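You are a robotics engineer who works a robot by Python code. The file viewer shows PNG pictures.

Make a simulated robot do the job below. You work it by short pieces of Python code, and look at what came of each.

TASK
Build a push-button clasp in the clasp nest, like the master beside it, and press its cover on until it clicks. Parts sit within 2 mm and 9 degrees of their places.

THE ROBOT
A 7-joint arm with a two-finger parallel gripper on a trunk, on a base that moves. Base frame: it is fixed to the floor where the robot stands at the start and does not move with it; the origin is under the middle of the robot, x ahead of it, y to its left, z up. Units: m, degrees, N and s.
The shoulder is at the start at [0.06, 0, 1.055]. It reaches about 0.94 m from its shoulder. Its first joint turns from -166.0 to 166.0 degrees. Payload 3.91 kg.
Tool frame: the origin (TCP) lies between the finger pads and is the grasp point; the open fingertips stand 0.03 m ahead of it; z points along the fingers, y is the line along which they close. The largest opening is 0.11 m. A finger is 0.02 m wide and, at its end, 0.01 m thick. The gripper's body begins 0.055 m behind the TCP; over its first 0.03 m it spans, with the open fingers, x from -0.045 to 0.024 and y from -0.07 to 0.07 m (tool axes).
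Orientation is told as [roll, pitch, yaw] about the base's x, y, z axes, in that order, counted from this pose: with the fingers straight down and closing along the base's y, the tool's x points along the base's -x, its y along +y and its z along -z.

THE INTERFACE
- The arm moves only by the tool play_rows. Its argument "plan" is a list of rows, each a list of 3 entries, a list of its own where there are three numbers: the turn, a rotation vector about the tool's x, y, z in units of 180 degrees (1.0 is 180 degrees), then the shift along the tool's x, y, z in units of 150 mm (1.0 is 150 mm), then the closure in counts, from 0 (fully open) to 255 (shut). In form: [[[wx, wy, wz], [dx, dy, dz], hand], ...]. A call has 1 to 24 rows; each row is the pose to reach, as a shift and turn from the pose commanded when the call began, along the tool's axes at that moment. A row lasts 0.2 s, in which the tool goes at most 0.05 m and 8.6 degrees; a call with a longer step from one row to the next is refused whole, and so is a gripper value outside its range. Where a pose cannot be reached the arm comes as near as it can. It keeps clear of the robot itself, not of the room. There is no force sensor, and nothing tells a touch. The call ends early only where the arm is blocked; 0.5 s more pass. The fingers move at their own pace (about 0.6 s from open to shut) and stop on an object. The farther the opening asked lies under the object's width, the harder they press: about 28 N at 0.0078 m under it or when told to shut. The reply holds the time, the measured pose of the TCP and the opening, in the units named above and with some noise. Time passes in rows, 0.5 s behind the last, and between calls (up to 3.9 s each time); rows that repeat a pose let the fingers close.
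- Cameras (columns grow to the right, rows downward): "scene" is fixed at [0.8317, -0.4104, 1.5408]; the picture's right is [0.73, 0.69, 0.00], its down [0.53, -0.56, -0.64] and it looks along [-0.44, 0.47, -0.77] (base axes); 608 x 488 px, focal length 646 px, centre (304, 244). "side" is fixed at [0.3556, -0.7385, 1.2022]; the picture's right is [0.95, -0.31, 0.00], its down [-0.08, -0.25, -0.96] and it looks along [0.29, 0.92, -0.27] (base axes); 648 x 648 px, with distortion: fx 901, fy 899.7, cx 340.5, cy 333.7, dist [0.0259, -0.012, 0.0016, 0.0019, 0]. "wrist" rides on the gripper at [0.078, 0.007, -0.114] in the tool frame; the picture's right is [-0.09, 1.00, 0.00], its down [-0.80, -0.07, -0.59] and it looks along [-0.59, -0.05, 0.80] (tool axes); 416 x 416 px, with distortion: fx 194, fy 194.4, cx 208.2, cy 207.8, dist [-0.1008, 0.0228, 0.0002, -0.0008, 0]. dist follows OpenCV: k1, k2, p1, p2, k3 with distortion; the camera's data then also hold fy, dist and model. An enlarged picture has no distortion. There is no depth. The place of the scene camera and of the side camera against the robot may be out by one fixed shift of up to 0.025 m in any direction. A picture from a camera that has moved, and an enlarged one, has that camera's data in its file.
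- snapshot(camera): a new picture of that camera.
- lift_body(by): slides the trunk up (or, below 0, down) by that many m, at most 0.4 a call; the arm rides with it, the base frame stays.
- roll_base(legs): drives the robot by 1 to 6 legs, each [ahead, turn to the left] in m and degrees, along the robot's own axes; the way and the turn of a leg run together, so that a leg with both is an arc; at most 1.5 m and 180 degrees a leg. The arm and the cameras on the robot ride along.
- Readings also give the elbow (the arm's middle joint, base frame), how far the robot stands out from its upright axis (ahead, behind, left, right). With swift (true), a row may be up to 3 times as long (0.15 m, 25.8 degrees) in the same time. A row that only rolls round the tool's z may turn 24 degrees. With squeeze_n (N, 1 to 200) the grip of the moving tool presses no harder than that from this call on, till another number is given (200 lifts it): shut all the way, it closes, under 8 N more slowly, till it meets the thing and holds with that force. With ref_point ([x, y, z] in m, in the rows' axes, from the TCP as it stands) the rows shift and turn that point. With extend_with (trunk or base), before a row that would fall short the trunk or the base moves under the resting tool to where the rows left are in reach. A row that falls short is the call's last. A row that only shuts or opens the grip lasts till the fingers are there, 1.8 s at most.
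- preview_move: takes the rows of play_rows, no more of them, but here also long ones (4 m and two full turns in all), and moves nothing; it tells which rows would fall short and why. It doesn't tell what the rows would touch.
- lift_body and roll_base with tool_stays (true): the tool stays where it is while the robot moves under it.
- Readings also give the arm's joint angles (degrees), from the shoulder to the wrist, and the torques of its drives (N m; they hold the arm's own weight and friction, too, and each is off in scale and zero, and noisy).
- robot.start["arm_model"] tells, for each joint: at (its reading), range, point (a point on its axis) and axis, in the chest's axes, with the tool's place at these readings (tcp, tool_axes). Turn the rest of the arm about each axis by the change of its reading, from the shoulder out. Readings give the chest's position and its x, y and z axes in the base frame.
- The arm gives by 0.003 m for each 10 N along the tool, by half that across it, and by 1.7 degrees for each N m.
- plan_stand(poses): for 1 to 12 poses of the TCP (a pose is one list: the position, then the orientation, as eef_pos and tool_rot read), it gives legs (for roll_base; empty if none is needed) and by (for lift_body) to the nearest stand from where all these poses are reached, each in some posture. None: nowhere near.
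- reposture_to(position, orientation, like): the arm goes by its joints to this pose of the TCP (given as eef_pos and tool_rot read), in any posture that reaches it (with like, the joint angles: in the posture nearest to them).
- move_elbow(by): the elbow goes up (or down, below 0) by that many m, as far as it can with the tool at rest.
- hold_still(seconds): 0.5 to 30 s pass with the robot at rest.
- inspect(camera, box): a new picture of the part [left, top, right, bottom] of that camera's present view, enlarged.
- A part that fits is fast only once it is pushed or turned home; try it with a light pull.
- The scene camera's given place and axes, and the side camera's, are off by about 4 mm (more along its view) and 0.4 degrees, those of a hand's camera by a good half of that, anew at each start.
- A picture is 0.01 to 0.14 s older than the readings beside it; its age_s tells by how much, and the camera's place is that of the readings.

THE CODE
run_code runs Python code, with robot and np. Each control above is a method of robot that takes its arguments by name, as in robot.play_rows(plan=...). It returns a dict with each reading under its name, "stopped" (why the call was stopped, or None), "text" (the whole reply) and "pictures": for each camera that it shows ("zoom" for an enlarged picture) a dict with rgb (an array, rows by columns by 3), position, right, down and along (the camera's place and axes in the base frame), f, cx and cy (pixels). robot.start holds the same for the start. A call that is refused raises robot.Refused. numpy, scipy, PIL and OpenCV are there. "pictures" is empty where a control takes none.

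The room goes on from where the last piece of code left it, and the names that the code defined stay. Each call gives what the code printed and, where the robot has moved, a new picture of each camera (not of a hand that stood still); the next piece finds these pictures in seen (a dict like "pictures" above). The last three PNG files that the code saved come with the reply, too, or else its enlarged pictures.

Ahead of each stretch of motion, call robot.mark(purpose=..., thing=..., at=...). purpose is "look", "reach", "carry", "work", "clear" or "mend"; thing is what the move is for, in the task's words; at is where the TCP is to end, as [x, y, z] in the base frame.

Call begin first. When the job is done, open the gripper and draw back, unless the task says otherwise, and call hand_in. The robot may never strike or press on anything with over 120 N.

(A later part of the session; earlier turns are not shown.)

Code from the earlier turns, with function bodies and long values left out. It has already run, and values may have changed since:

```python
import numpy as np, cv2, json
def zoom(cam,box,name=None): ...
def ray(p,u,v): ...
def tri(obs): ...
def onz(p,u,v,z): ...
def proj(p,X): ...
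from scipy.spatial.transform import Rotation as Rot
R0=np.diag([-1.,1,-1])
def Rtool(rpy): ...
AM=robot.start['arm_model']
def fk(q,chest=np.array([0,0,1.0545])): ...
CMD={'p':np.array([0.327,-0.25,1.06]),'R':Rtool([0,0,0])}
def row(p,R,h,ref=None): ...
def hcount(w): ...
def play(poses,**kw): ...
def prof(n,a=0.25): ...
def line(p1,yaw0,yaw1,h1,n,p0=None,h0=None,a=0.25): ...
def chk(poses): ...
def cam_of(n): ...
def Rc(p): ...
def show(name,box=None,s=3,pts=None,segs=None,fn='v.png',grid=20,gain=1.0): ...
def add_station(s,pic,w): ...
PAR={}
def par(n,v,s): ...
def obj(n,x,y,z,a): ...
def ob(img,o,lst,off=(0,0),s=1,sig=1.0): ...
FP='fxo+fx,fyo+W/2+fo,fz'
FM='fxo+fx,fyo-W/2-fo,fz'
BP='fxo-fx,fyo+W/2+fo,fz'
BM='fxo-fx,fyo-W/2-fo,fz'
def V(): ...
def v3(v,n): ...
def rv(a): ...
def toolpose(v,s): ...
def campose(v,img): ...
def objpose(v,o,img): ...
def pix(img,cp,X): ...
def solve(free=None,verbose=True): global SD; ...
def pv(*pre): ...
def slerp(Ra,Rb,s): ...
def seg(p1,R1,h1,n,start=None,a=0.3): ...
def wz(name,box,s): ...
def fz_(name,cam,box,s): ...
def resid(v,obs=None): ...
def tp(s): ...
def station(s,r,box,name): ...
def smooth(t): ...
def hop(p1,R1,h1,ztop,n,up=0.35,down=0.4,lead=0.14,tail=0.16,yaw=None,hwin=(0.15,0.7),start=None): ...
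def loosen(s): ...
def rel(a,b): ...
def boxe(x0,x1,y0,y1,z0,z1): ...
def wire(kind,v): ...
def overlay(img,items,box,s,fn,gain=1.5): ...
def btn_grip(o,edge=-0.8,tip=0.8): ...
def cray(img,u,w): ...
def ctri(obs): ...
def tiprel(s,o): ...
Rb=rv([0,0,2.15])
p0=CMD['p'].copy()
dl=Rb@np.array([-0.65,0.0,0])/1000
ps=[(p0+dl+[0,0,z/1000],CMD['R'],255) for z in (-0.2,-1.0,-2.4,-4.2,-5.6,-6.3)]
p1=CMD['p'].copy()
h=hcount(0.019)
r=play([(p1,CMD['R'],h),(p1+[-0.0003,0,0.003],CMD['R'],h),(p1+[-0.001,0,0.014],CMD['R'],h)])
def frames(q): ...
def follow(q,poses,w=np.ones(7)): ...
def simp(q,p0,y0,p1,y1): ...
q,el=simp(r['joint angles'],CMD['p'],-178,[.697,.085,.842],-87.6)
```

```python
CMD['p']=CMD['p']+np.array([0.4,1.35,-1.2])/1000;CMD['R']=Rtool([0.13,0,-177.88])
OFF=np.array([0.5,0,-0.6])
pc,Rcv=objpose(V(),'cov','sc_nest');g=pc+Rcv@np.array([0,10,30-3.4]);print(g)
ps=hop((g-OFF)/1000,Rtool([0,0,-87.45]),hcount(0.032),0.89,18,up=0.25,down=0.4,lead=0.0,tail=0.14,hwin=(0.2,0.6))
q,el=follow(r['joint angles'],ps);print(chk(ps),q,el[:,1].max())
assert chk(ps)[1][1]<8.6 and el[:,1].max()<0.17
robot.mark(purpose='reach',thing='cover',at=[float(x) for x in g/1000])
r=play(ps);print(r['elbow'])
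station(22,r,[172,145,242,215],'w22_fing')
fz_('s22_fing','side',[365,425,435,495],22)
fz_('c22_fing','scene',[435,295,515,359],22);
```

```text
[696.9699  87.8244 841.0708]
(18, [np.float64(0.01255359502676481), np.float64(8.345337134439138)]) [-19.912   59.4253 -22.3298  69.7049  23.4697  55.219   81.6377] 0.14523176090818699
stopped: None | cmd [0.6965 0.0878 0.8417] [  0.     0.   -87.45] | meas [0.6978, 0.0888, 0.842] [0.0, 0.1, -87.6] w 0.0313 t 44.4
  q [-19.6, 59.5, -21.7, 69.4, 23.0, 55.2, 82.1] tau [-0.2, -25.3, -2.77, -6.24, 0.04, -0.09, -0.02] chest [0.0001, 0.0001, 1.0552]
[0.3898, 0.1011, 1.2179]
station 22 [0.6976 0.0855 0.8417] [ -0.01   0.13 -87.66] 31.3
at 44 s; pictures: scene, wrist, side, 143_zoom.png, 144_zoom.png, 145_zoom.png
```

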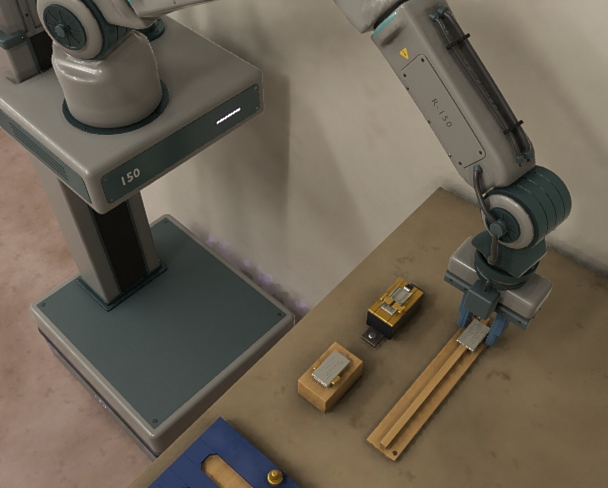

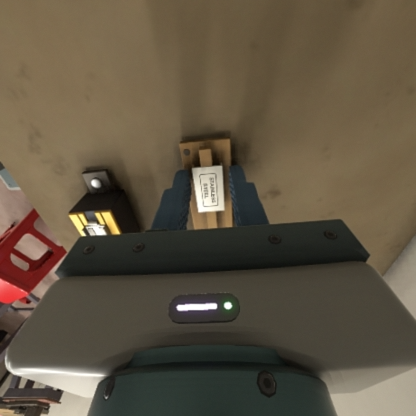

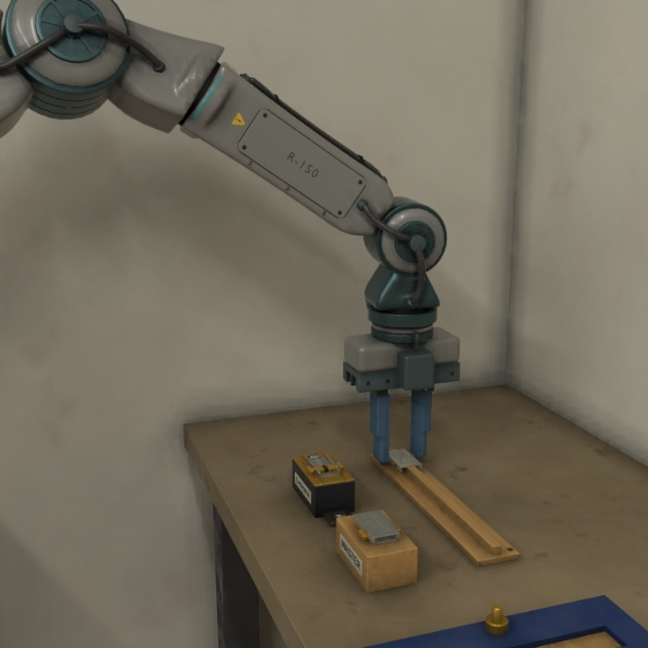

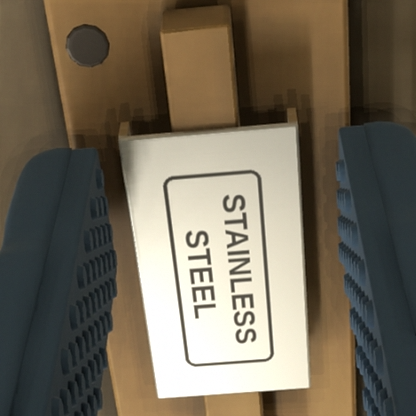

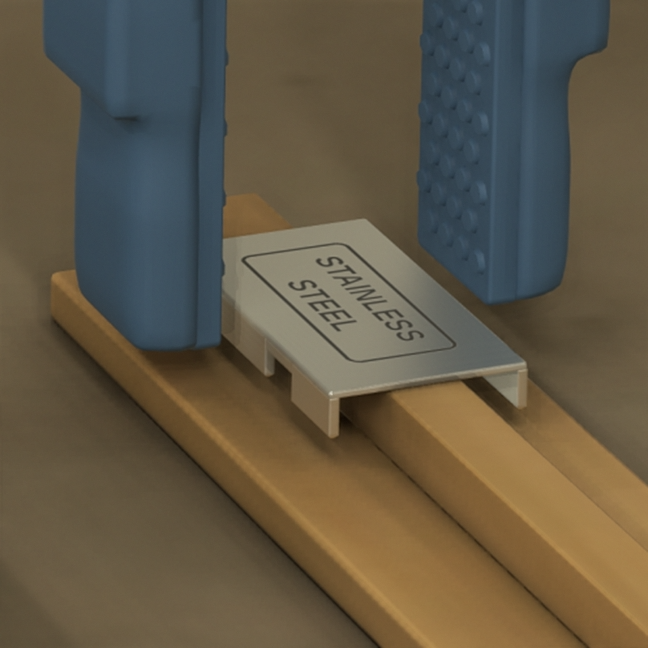

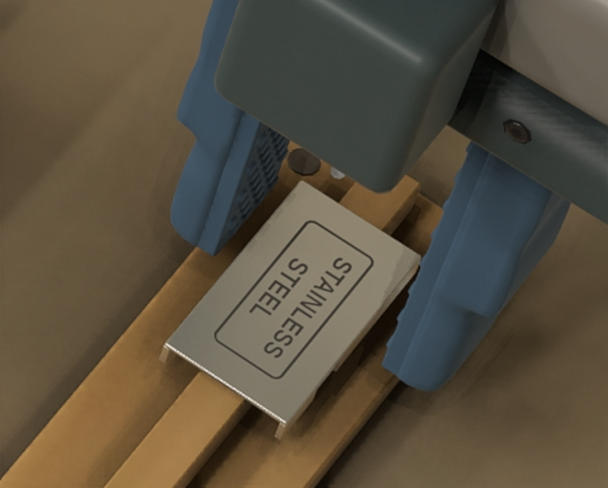

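```python
_=show('w22_fing',[70,90,370,410],3,fn='a.png',gain=1.1)
_=show('s22_fing',[180,200,560,450],3,fn='b.png',gain=1.6)
_=show('c22_fing',[150,170,440,450],3,fn='c.png',gain=1.6)
```

```text
at 44 s; pictures: a.png, b.png, c.png
```

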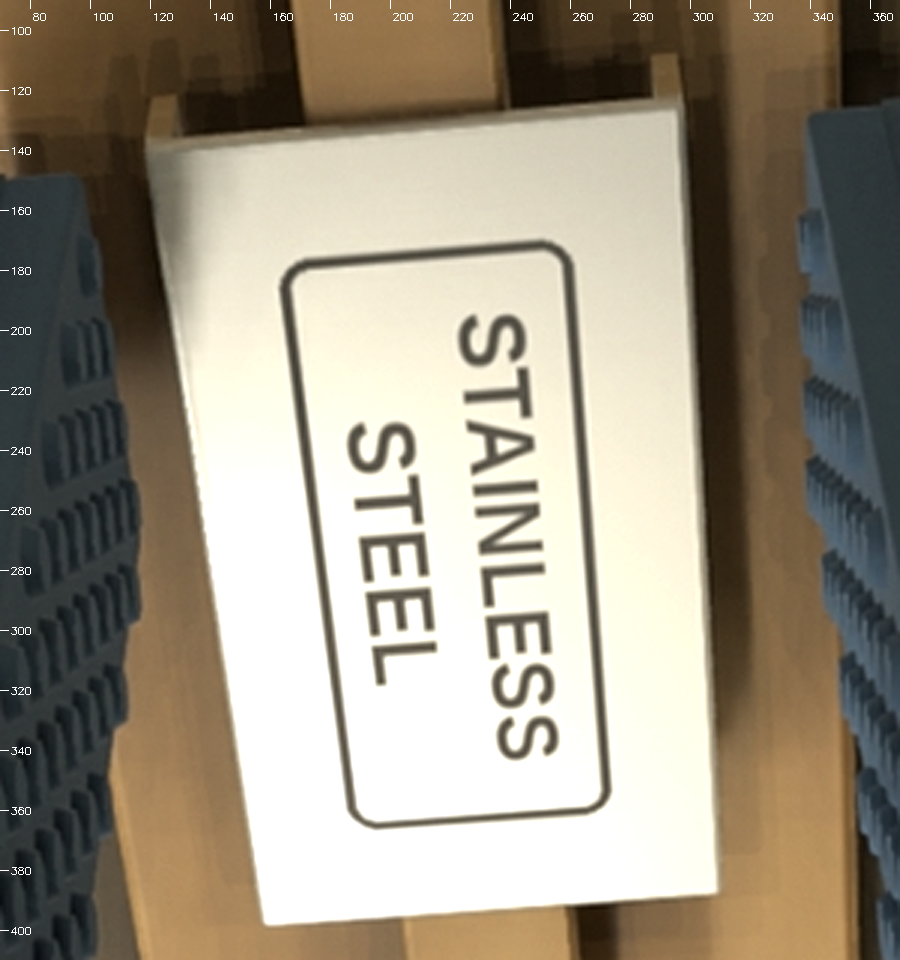

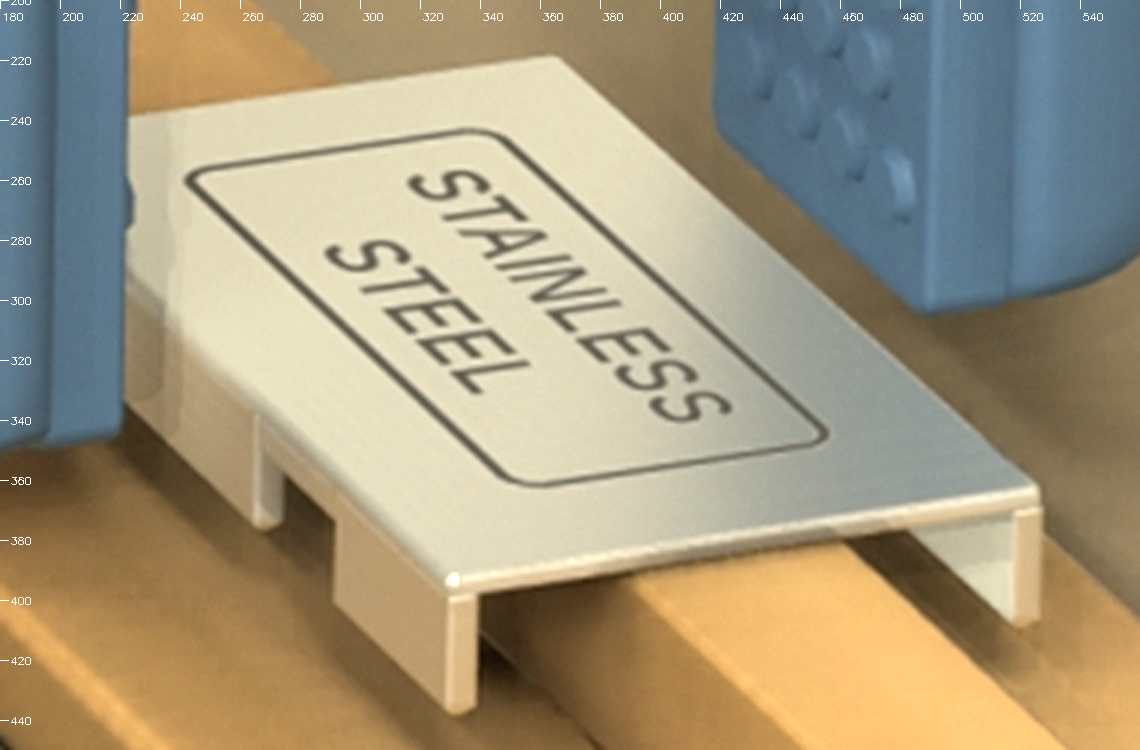

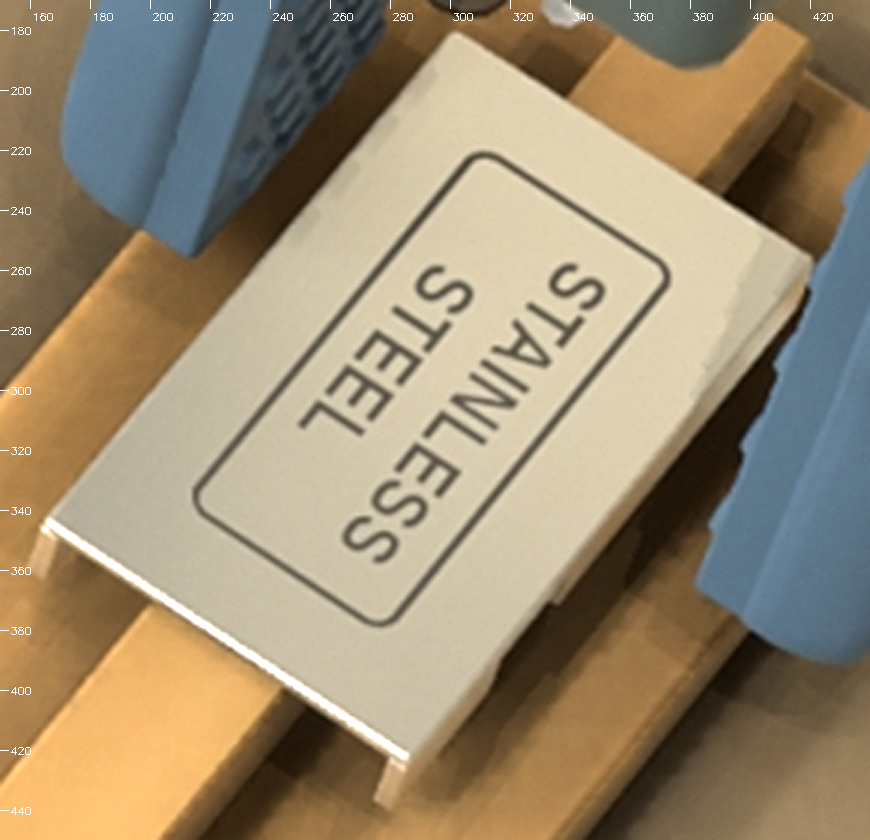

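```python
ob('w22_fing','cov',[('-cw,cl,0',146,150),('cw,cl,0',685,106),('-cw,-cl,0',264,927),('cw,-cl,0',720,892),('-cw,cl,-cs',151,96),('cw,cl,-cs',678,53)],(70,90),3)
ob('w22_fing','tool',[(FM,82,174),(FP,807,114)],(70,90),3)
ob('s22_fing','tool',[(BM,122,435),(BP,926,315),(FP,713,131)],(180,200),3)
ob('c22_fing','tool',[(BM,193,259),(BP,694,586)],(150,170),3)
solve()
def tipc(s,o):
    v=V();p,R=toolpose(v,s);t=p+R@np.array([v['fxo'],v['fyo'],v['fz']]);pb,Rb=objpose(v,o,'sc_nest')
    print('tip centre in',o,(Rb.T@(t-pb)).round(2),Rot.from_matrix(Rb.T@R@R0.T).as_euler('xyz',degrees=True).round(2))
tp(22);tipc(22,'cov');pv('cov','bod21')
```

```text
rms 0.5026827910169182
  big w6_body nest sw,pl,sh [-2.5 -0.9]
tool 22 [698.07  87.46 841.69] [ -0.01   0.06 -87.61] tip mid [697.93  87.83 811.81]
tip centre in cov [ 1.07 10.05 -2.79] [ -0.01   0.06 -90.  ]
cov_x=697.28±0.20 cov_y=77.74±0.23 cov_z=814.60±0.54 cov_a=2.40±0.11
bod21_x=598.15±0.16 bod21_y=38.22±0.17 bod21_z=832.33±0.54 bod21_a=2.34±0.13 bod21_rx=-0.01±0.16 bod21_ry=0.12±0.20
at 44 s; pictures: none, as the robot has not moved
```

```python
p1=CMD['p']+np.array([-0.0008,0,-0.0006]);R1=CMD['R']
r=play([(p1,R1,CMD['h']),(p1,R1,255)],squeeze_n=15)
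station(23,r,[172,145,242,215],'w23_fing')
fz_('s23_fing','side',[365,425,435,495],23)
fz_('c23_fing','scene',[435,295,515,359],23);
_=show('w23_fing',[70,90,370,410],3,fn='a.png',gain=1.1)
_=show('s23_fing',[180,200,560,450],3,fn='b.png',gain=1.6)
_=show('c23_fing',[150,170,440,450],3,fn='c.png',gain=1.6)
```

```text
stopped: None | cmd [0.6957 0.0878 0.8411] [  0.     0.   -87.45] | meas [0.6961, 0.0887, 0.8406] [0.0, 0.1, -87.6] w 0.0236 t 45.3
  q [-19.7, 59.4, -21.7, 69.7, 23.0, 55.0, 82.0] tau [0.42, -24.52, -2.5, -6.63, -0.01, 0.02, -0.07] chest [-0.0, 0.0, 1.0552]
station 23 [0.6964 0.0865 0.8409] [ -0.06   0.12 -87.62] 23.599999999999998
at 45 s; pictures: scene, wrist, side, a.png, b.png, c.png
```

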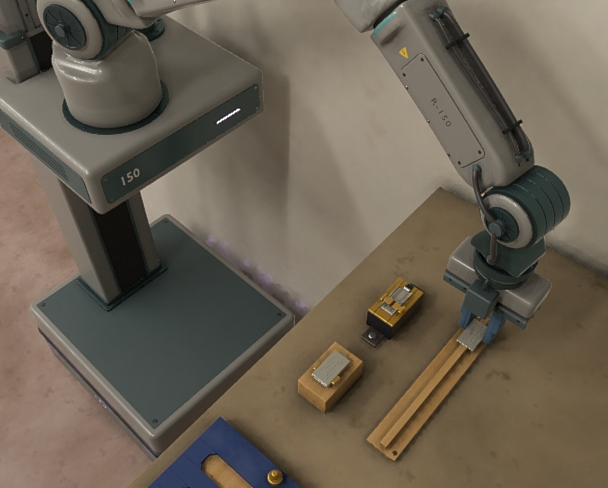

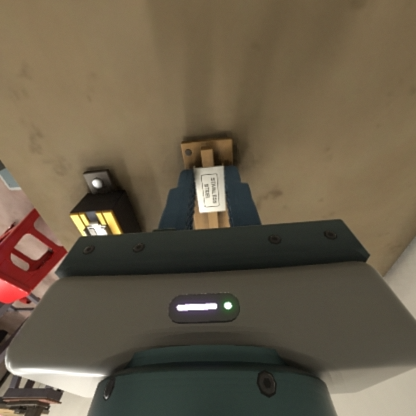

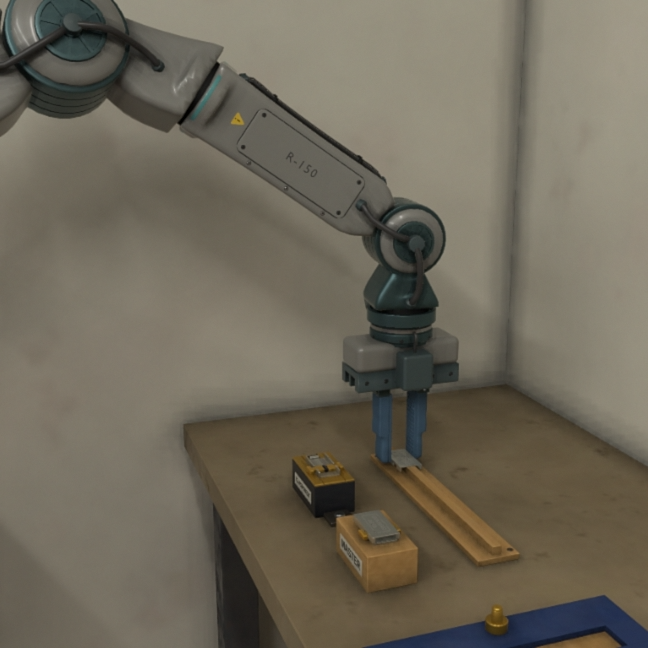

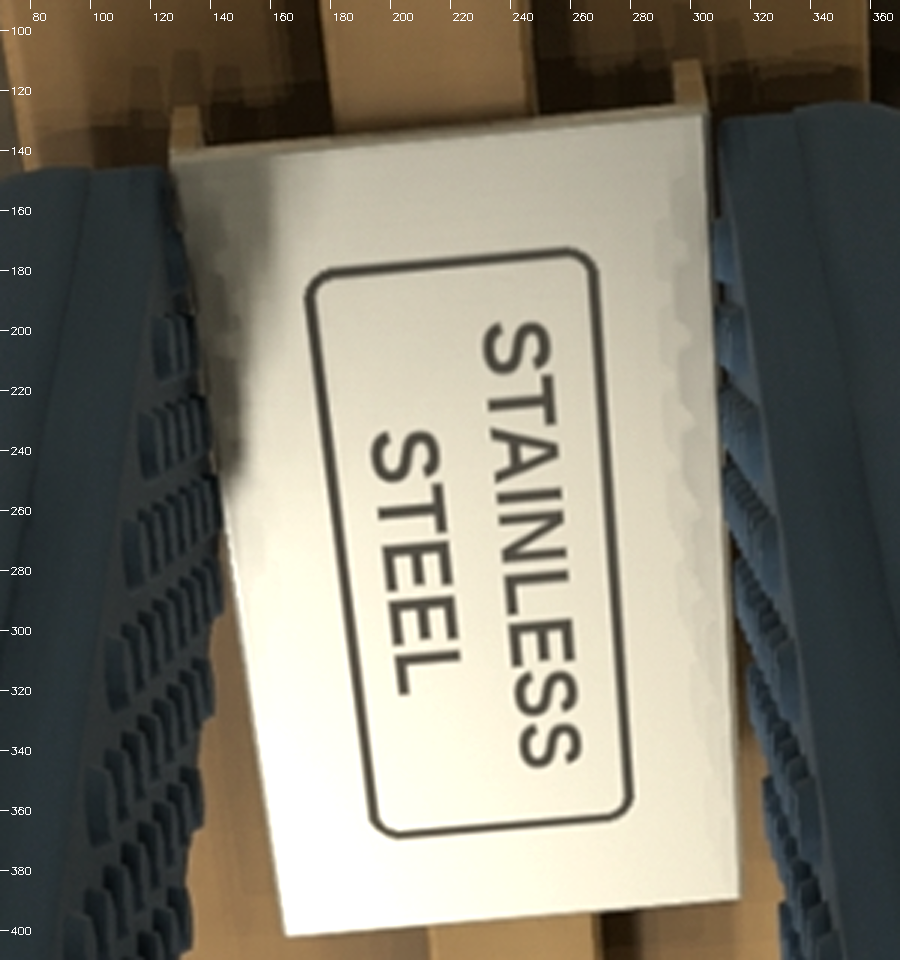

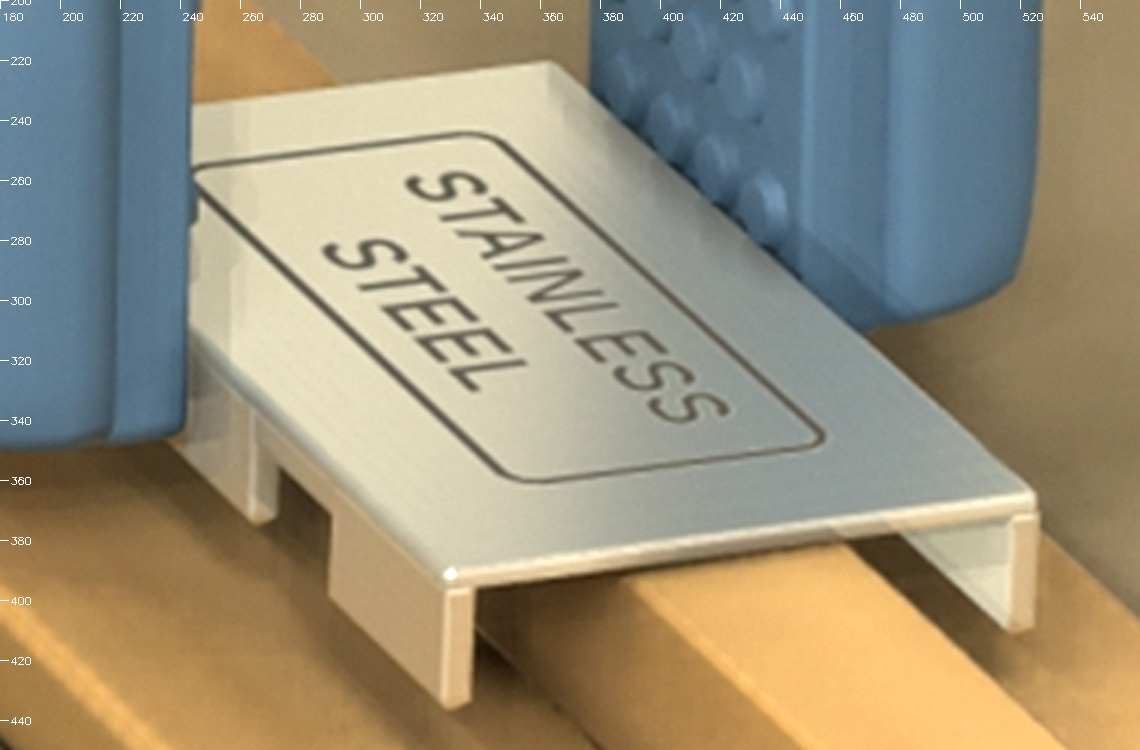

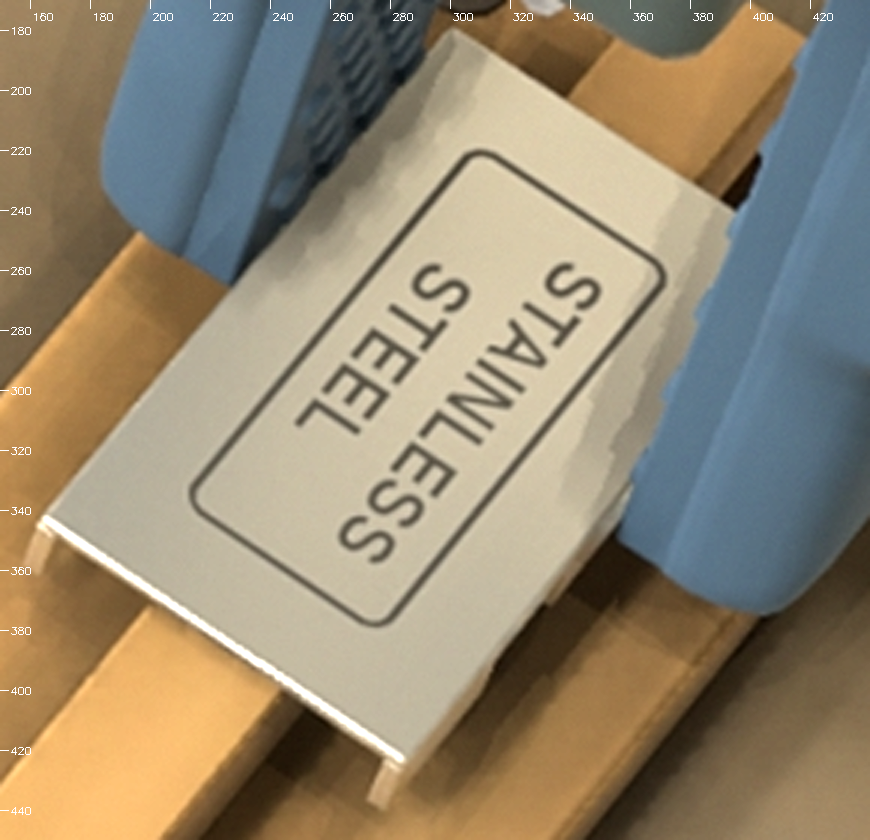

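```python
tgt=CMD['p']+np.array([-0.0990,-0.0395,0.0322])
ps=hop(tgt,Rtool([0,0,-87.5]),255,CMD['p'][2]+0.05,14)
q,el=follow(r['joint angles'],ps);print(chk(ps),q,el[:,1].max());print(np.array([p for p,_,_ in ps]))
assert el[:,1].max()<0.17
robot.mark(purpose='carry',thing='cover',at=[float(x) for x in tgt-[0,0,0.006]])
r=play(ps);print(r['elbow'])
station(24,r,[172,140,242,210],'w24_fing')
fz_('s24_fing','side',[290,430,360,500],24)
fz_('c24_fing','scene',[355,265,435,329],24);
```

```text
(14, [np.float64(0.015537779089285768), np.float64(0.007288629737609269)]) [-21.2607  43.385  -22.5499  97.3477  22.3788  43.776   75.3988] 0.10257628901873772
[[0.6957 0.0878 0.8465]
 [0.6957 0.0878 0.8593]
 [0.693  0.0868 0.8743]
 [0.6855 0.0837 0.8866]
 [0.673  0.0788 0.8911]
 [0.6586 0.073  0.8911]
 [0.6441 0.0673 0.8911]
 [0.6297 0.0615 0.8911]
 [0.6154 0.0558 0.8905]
 [0.6043 0.0514 0.8875]
 [0.5981 0.0489 0.8831]
 [0.5967 0.0483 0.8785]
 [0.5967 0.0483 0.8748]
 [0.5967 0.0483 0.8733]]
stopped: None | cmd [0.5967 0.0483 0.8733] [  0.    0.  -87.5] | meas [0.5987, 0.0491, 0.872] [0.0, 0.1, -87.6] w 0.0236 t 48.5
  q [-21.0, 43.6, -22.2, 97.1, 22.3, 43.8, 75.6] tau [0.12, -21.08, -2.52, -5.72, -0.01, -0.01, -0.05] chest [0.0002, 0.0, 1.0552]
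[0.3322, 0.0913, 1.3075]
station 24 [0.5978 0.0473 0.874 ] [ -0.18   0.09 -87.58] 23.599999999999998
at 48 s; pictures: scene, wrist, side, 153_zoom.png, 154_zoom.png, 155_zoom.png
```

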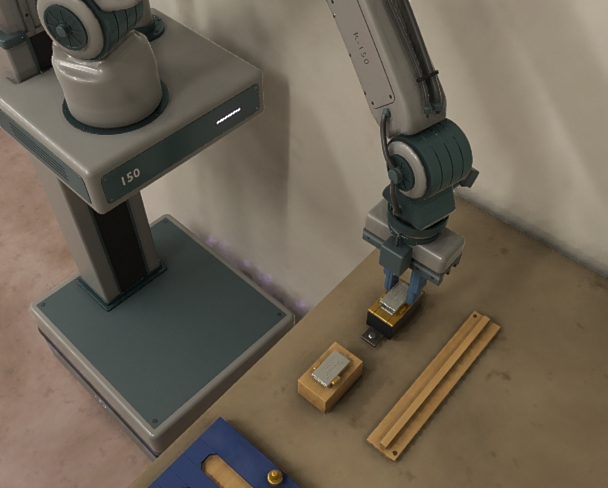

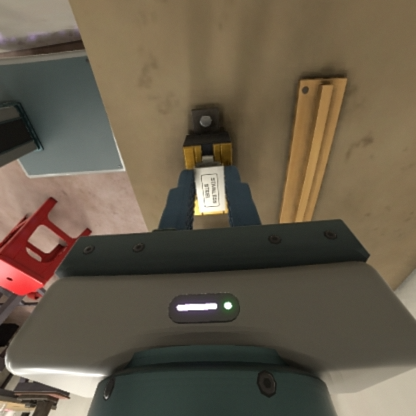

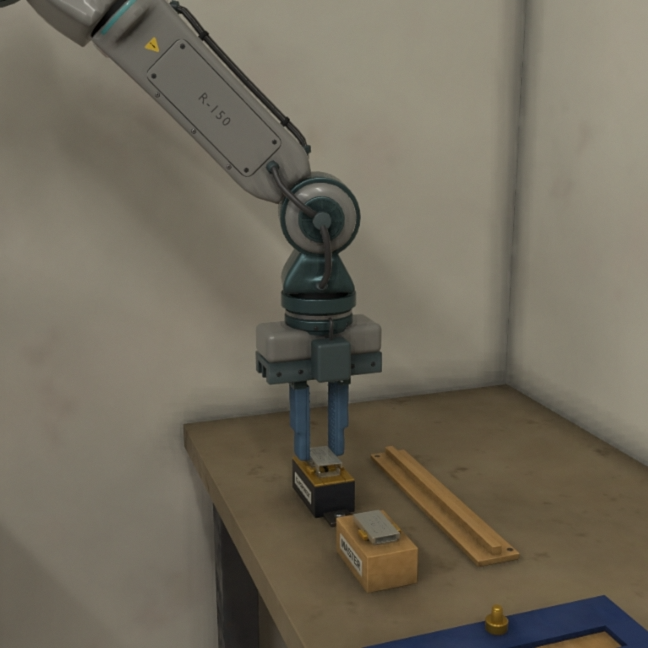

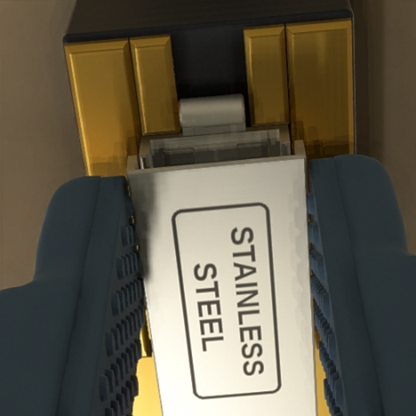

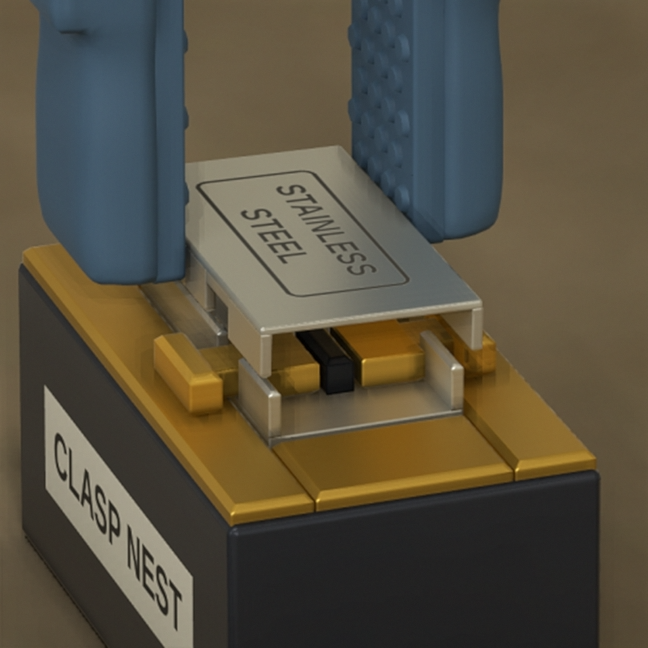

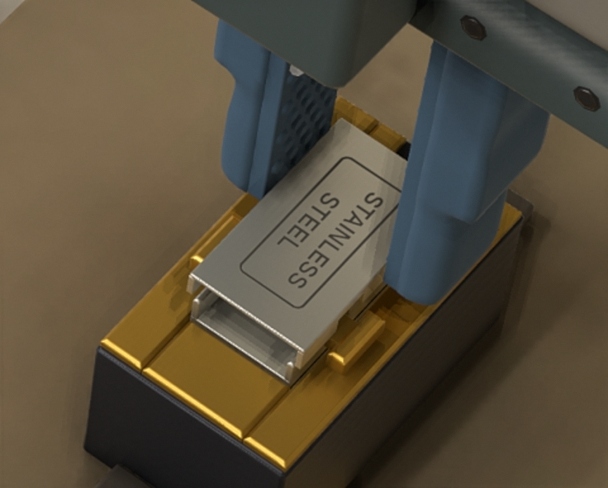

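```python
wz('w24_b',[172,145,242,215],24)
_=show('w24_fing',[50,10,370,210],3.5,fn='a.png',gain=1.8,grid=10)
_=show('s24_fing',[180,130,510,450],3.5,fn='b.png',gain=1.6,grid=10)
_=show('c24_fing',[170,100,420,400],3.5,fn='c.png',gain=1.6,grid=10)
```

```text
at 48 s; pictures: a.png, b.png, c.png
```

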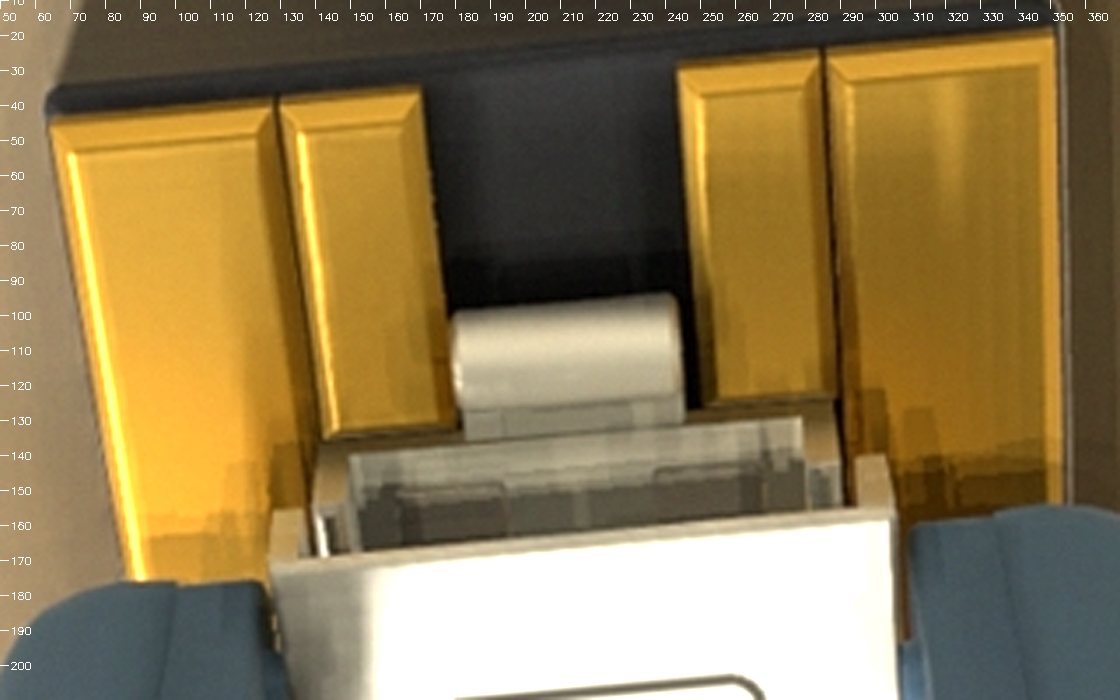

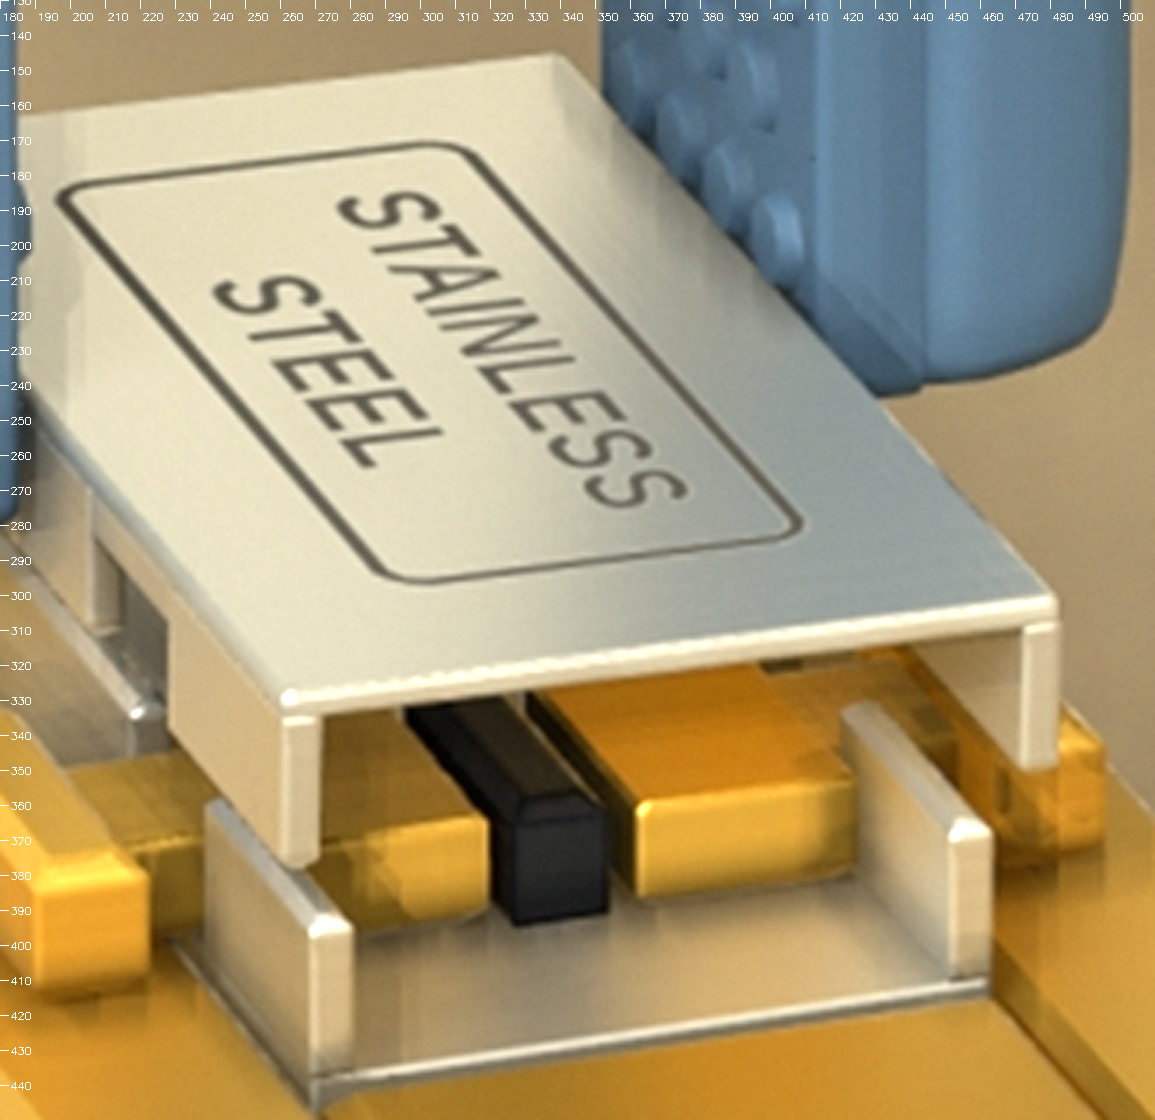

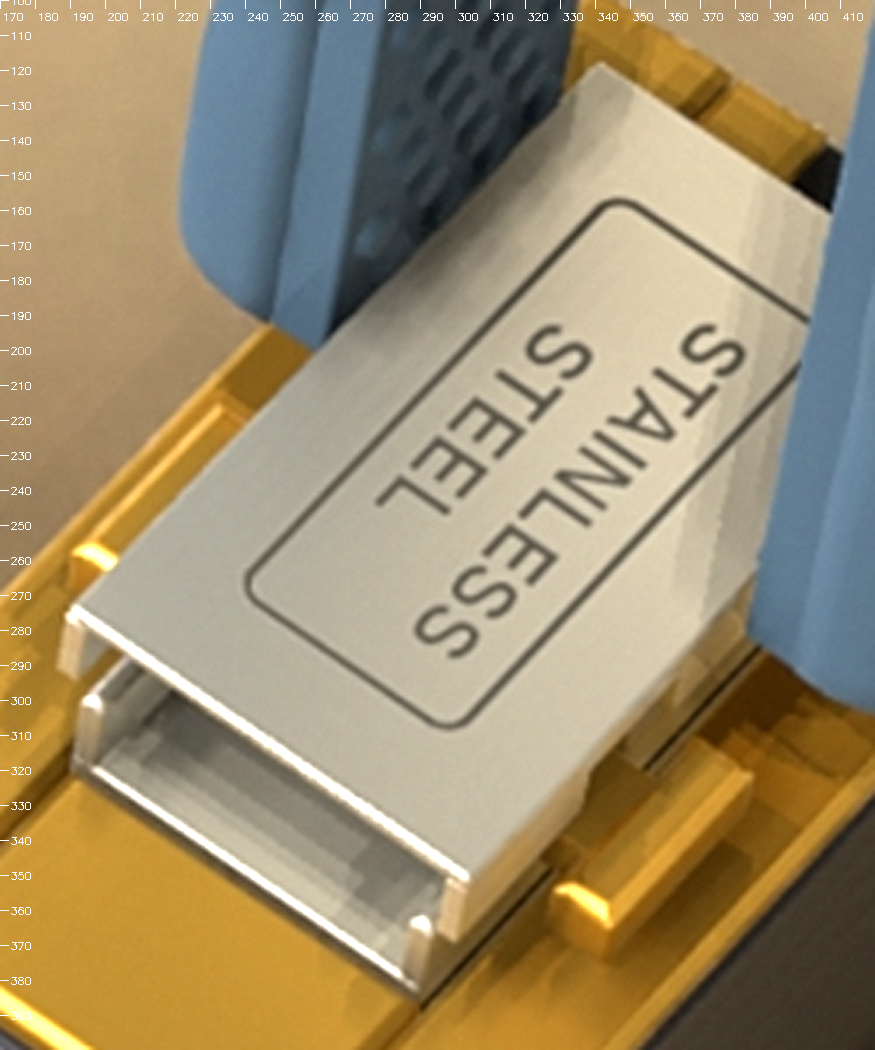

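```python
_=show('w24_b',[70,90,370,410],3,fn='a.png',gain=1.1)
```

```text
at 48 s; pictures: a.png
```

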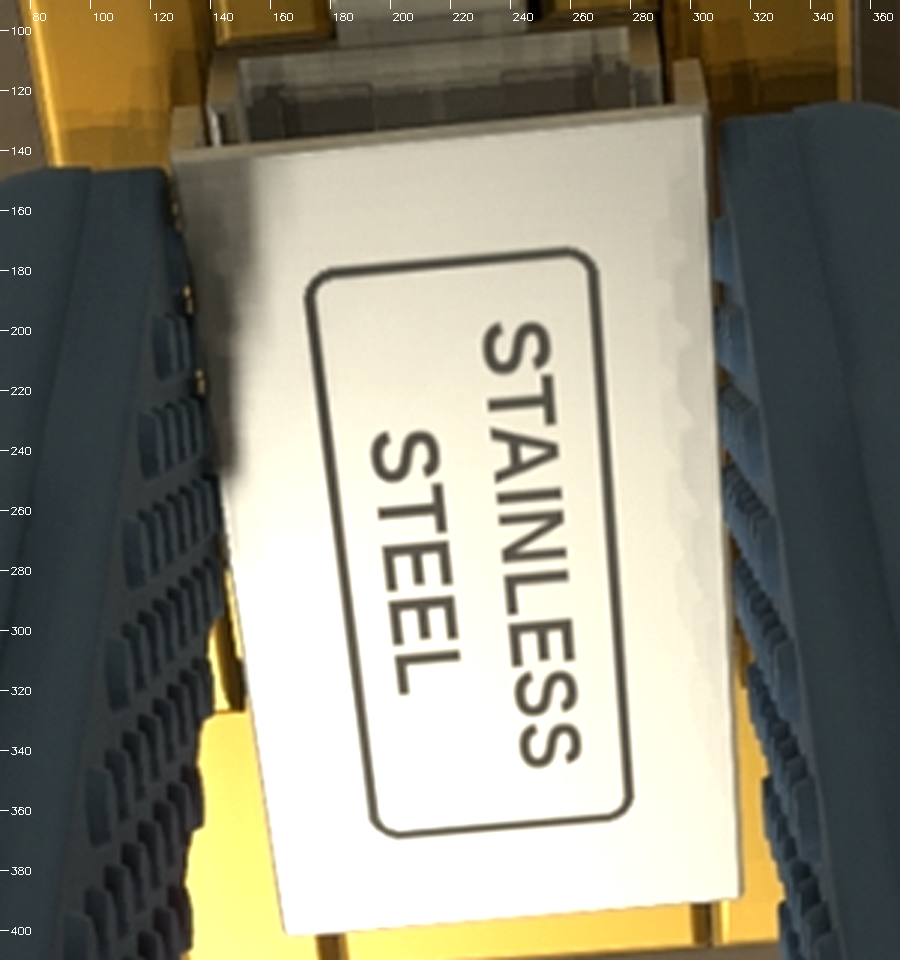

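```python
obj('cv24',598.3,38.3,846.5,2.3);par('cv24_rx',0,2);par('cv24_ry',0,2)
WC=[('-cw,cl,0',170,160),('cw,cl,0',709,110),('-cw,-cl,0',286,937),('cw,-cl,0',742,898),('-cw,cl,-cs',173,107),('cw,cl,-cs',701,58)]
ob('w24_b','cv24',WC,(70,90),3)
ob('w24_b','tool',[(FM,164,166),(FP,720,119)],(70,90),3)
ob('w24_fing','nest',[('-nw,nl,sh',51,130),('-pw,nl,sh',279,108),('-sw,nl,sh',423,94),('sw,nl,sh',677,71),('pw,nl,sh',825,56),('nw,nl,sh',1056,36)],(50,10),3.5,sig=1.2)
ob('w24_fing','bod21',[('-bw+wt,bl,ft',350,455),('bw-wt,bl,ft',803,416)],(50,10),3.5)
ob('s24_fing','cv24',[('-cw,-cl,0',283,695),('cw,-cl,0',1057,597),('cw,cl,0',559,52),('-cw,-cl,-cs',282,869),('-cw+ct,-cl,-cs',319,864),('cw,-cl,-cs',1058,767),('cw-ct,-cl,-cs',1019,772),('-cw,c0,-cs',168,727),('-cw,c1,-cs',86,634)],(180,130),3.5)
ob('s24_fing','bod21',[('bw,-bl,bh',993,824),('-bw,-bl,bh',308,922),('-bw+wt,-bl,bh',353,917),('-rw,r0,ft',512,927),('rw,r0,ft',609,914),('-bw,-bl,ft',309,1078),('bw,-bl,ft',990,974)],(180,130),3.5)
ob('c24_fing','cv24',[('-cw,-cl,0',72,604),('cw,-cl,0',469,880),('-cw,cl,0',600,60),('-cw,-cl,-cs',56,671),('cw,-cl,-cs',458,945)],(170,100),3.5)
ob('c24_fing','tool',[(BP,746,638)],(170,100),3.5)
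solve()
tp(24);rel('cv24','bod21');rel('mas','masb');tipc(24,'cv24');pv('c')
```

```text
rms 0.5056936810544557
  big side_cover cov cw,-cl,0 [ 0.3 -2.4]
  big w6_body nest sw,pl,sh [-2.4 -0.9]
tool 24 [598.23  48.21 872.63] [ -0.08   0.07 -87.6 ] tip mid [598.04  48.56 842.76]
cv24 in bod21 [ 0.33  0.09 13.88] [0.17 0.91 0.08]
mas in masb [-0.11 -0.42  7.72] [ 0.    0.   -0.15]
tip centre in cv24 [ 0.01 10.2  -3.5 ] [  0.98  -0.02 -90.01]
ch=0.69±0.06 cw=11.94±0.03 cl=21.94±0.05 cov_x=697.30±0.20 cov_y=77.75±0.22 cov_z=814.74±0.54 cov_a=2.40±0.11 cs=5.25±0.06 ct=1.12±0.05 c0=-11.36±0.13 c1=-4.13±0.12 cv24_x=598.52±0.15 cv24_y=38.37±0.17 cv24_z=846.24±0.53 cv24_a=2.41±0.11 cv24_rx=0.09±0.15 cv24_ry=1.06±0.19
at 48 s; pictures: none, as the robot has not moved
```

```python
p0=CMD['p'].copy();dl=Rb@np.array([-0.2,-0.15,0])/1000
ps=[(p0+dl+[0,0,z/1000],CMD['R'],255) for z in (-0.5,-1.5,-2.6,-3.7,-4.6,-5.1)]
r=play(ps);print(r['elbow'])
station(25,r,[172,140,242,210],'w25_fing')
fz_('s25_fing','side',[290,430,360,500],25)
fz_('c25_fing','scene',[355,265,435,329],25);
_=show('w25_fing',[50,10,370,210],3.5,fn='a.png',gain=1.8,grid=10)
_=show('s25_fing',[180,130,510,450],3.5,fn='b.png',gain=1.6,grid=10)
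_=show('c25_fing',[170,100,420,400],3.5,fn='c.png',gain=1.6,grid=10)
```

```text
stopped: None | cmd [0.5965 0.0482 0.8682] [  0.    0.  -87.5] | meas [0.5977, 0.0498, 0.8674] [0.1, 0.1, -87.6] w 0.0236 t 49.8
  q [-20.8, 43.9, -22.0, 97.4, 22.5, 43.0, 75.3] tau [0.68, -21.04, -2.13, -4.83, -0.02, 0.22, -0.01] chest [0.0001, 0.0, 1.0552]
[0.3366, 0.0865, 1.3057]
station 25 [0.5989 0.046  0.8694] [  0.02   0.03 -87.44] 23.599999999999998
at 50 s; pictures: scene, wrist, side, a.png, b.png, c.png
```

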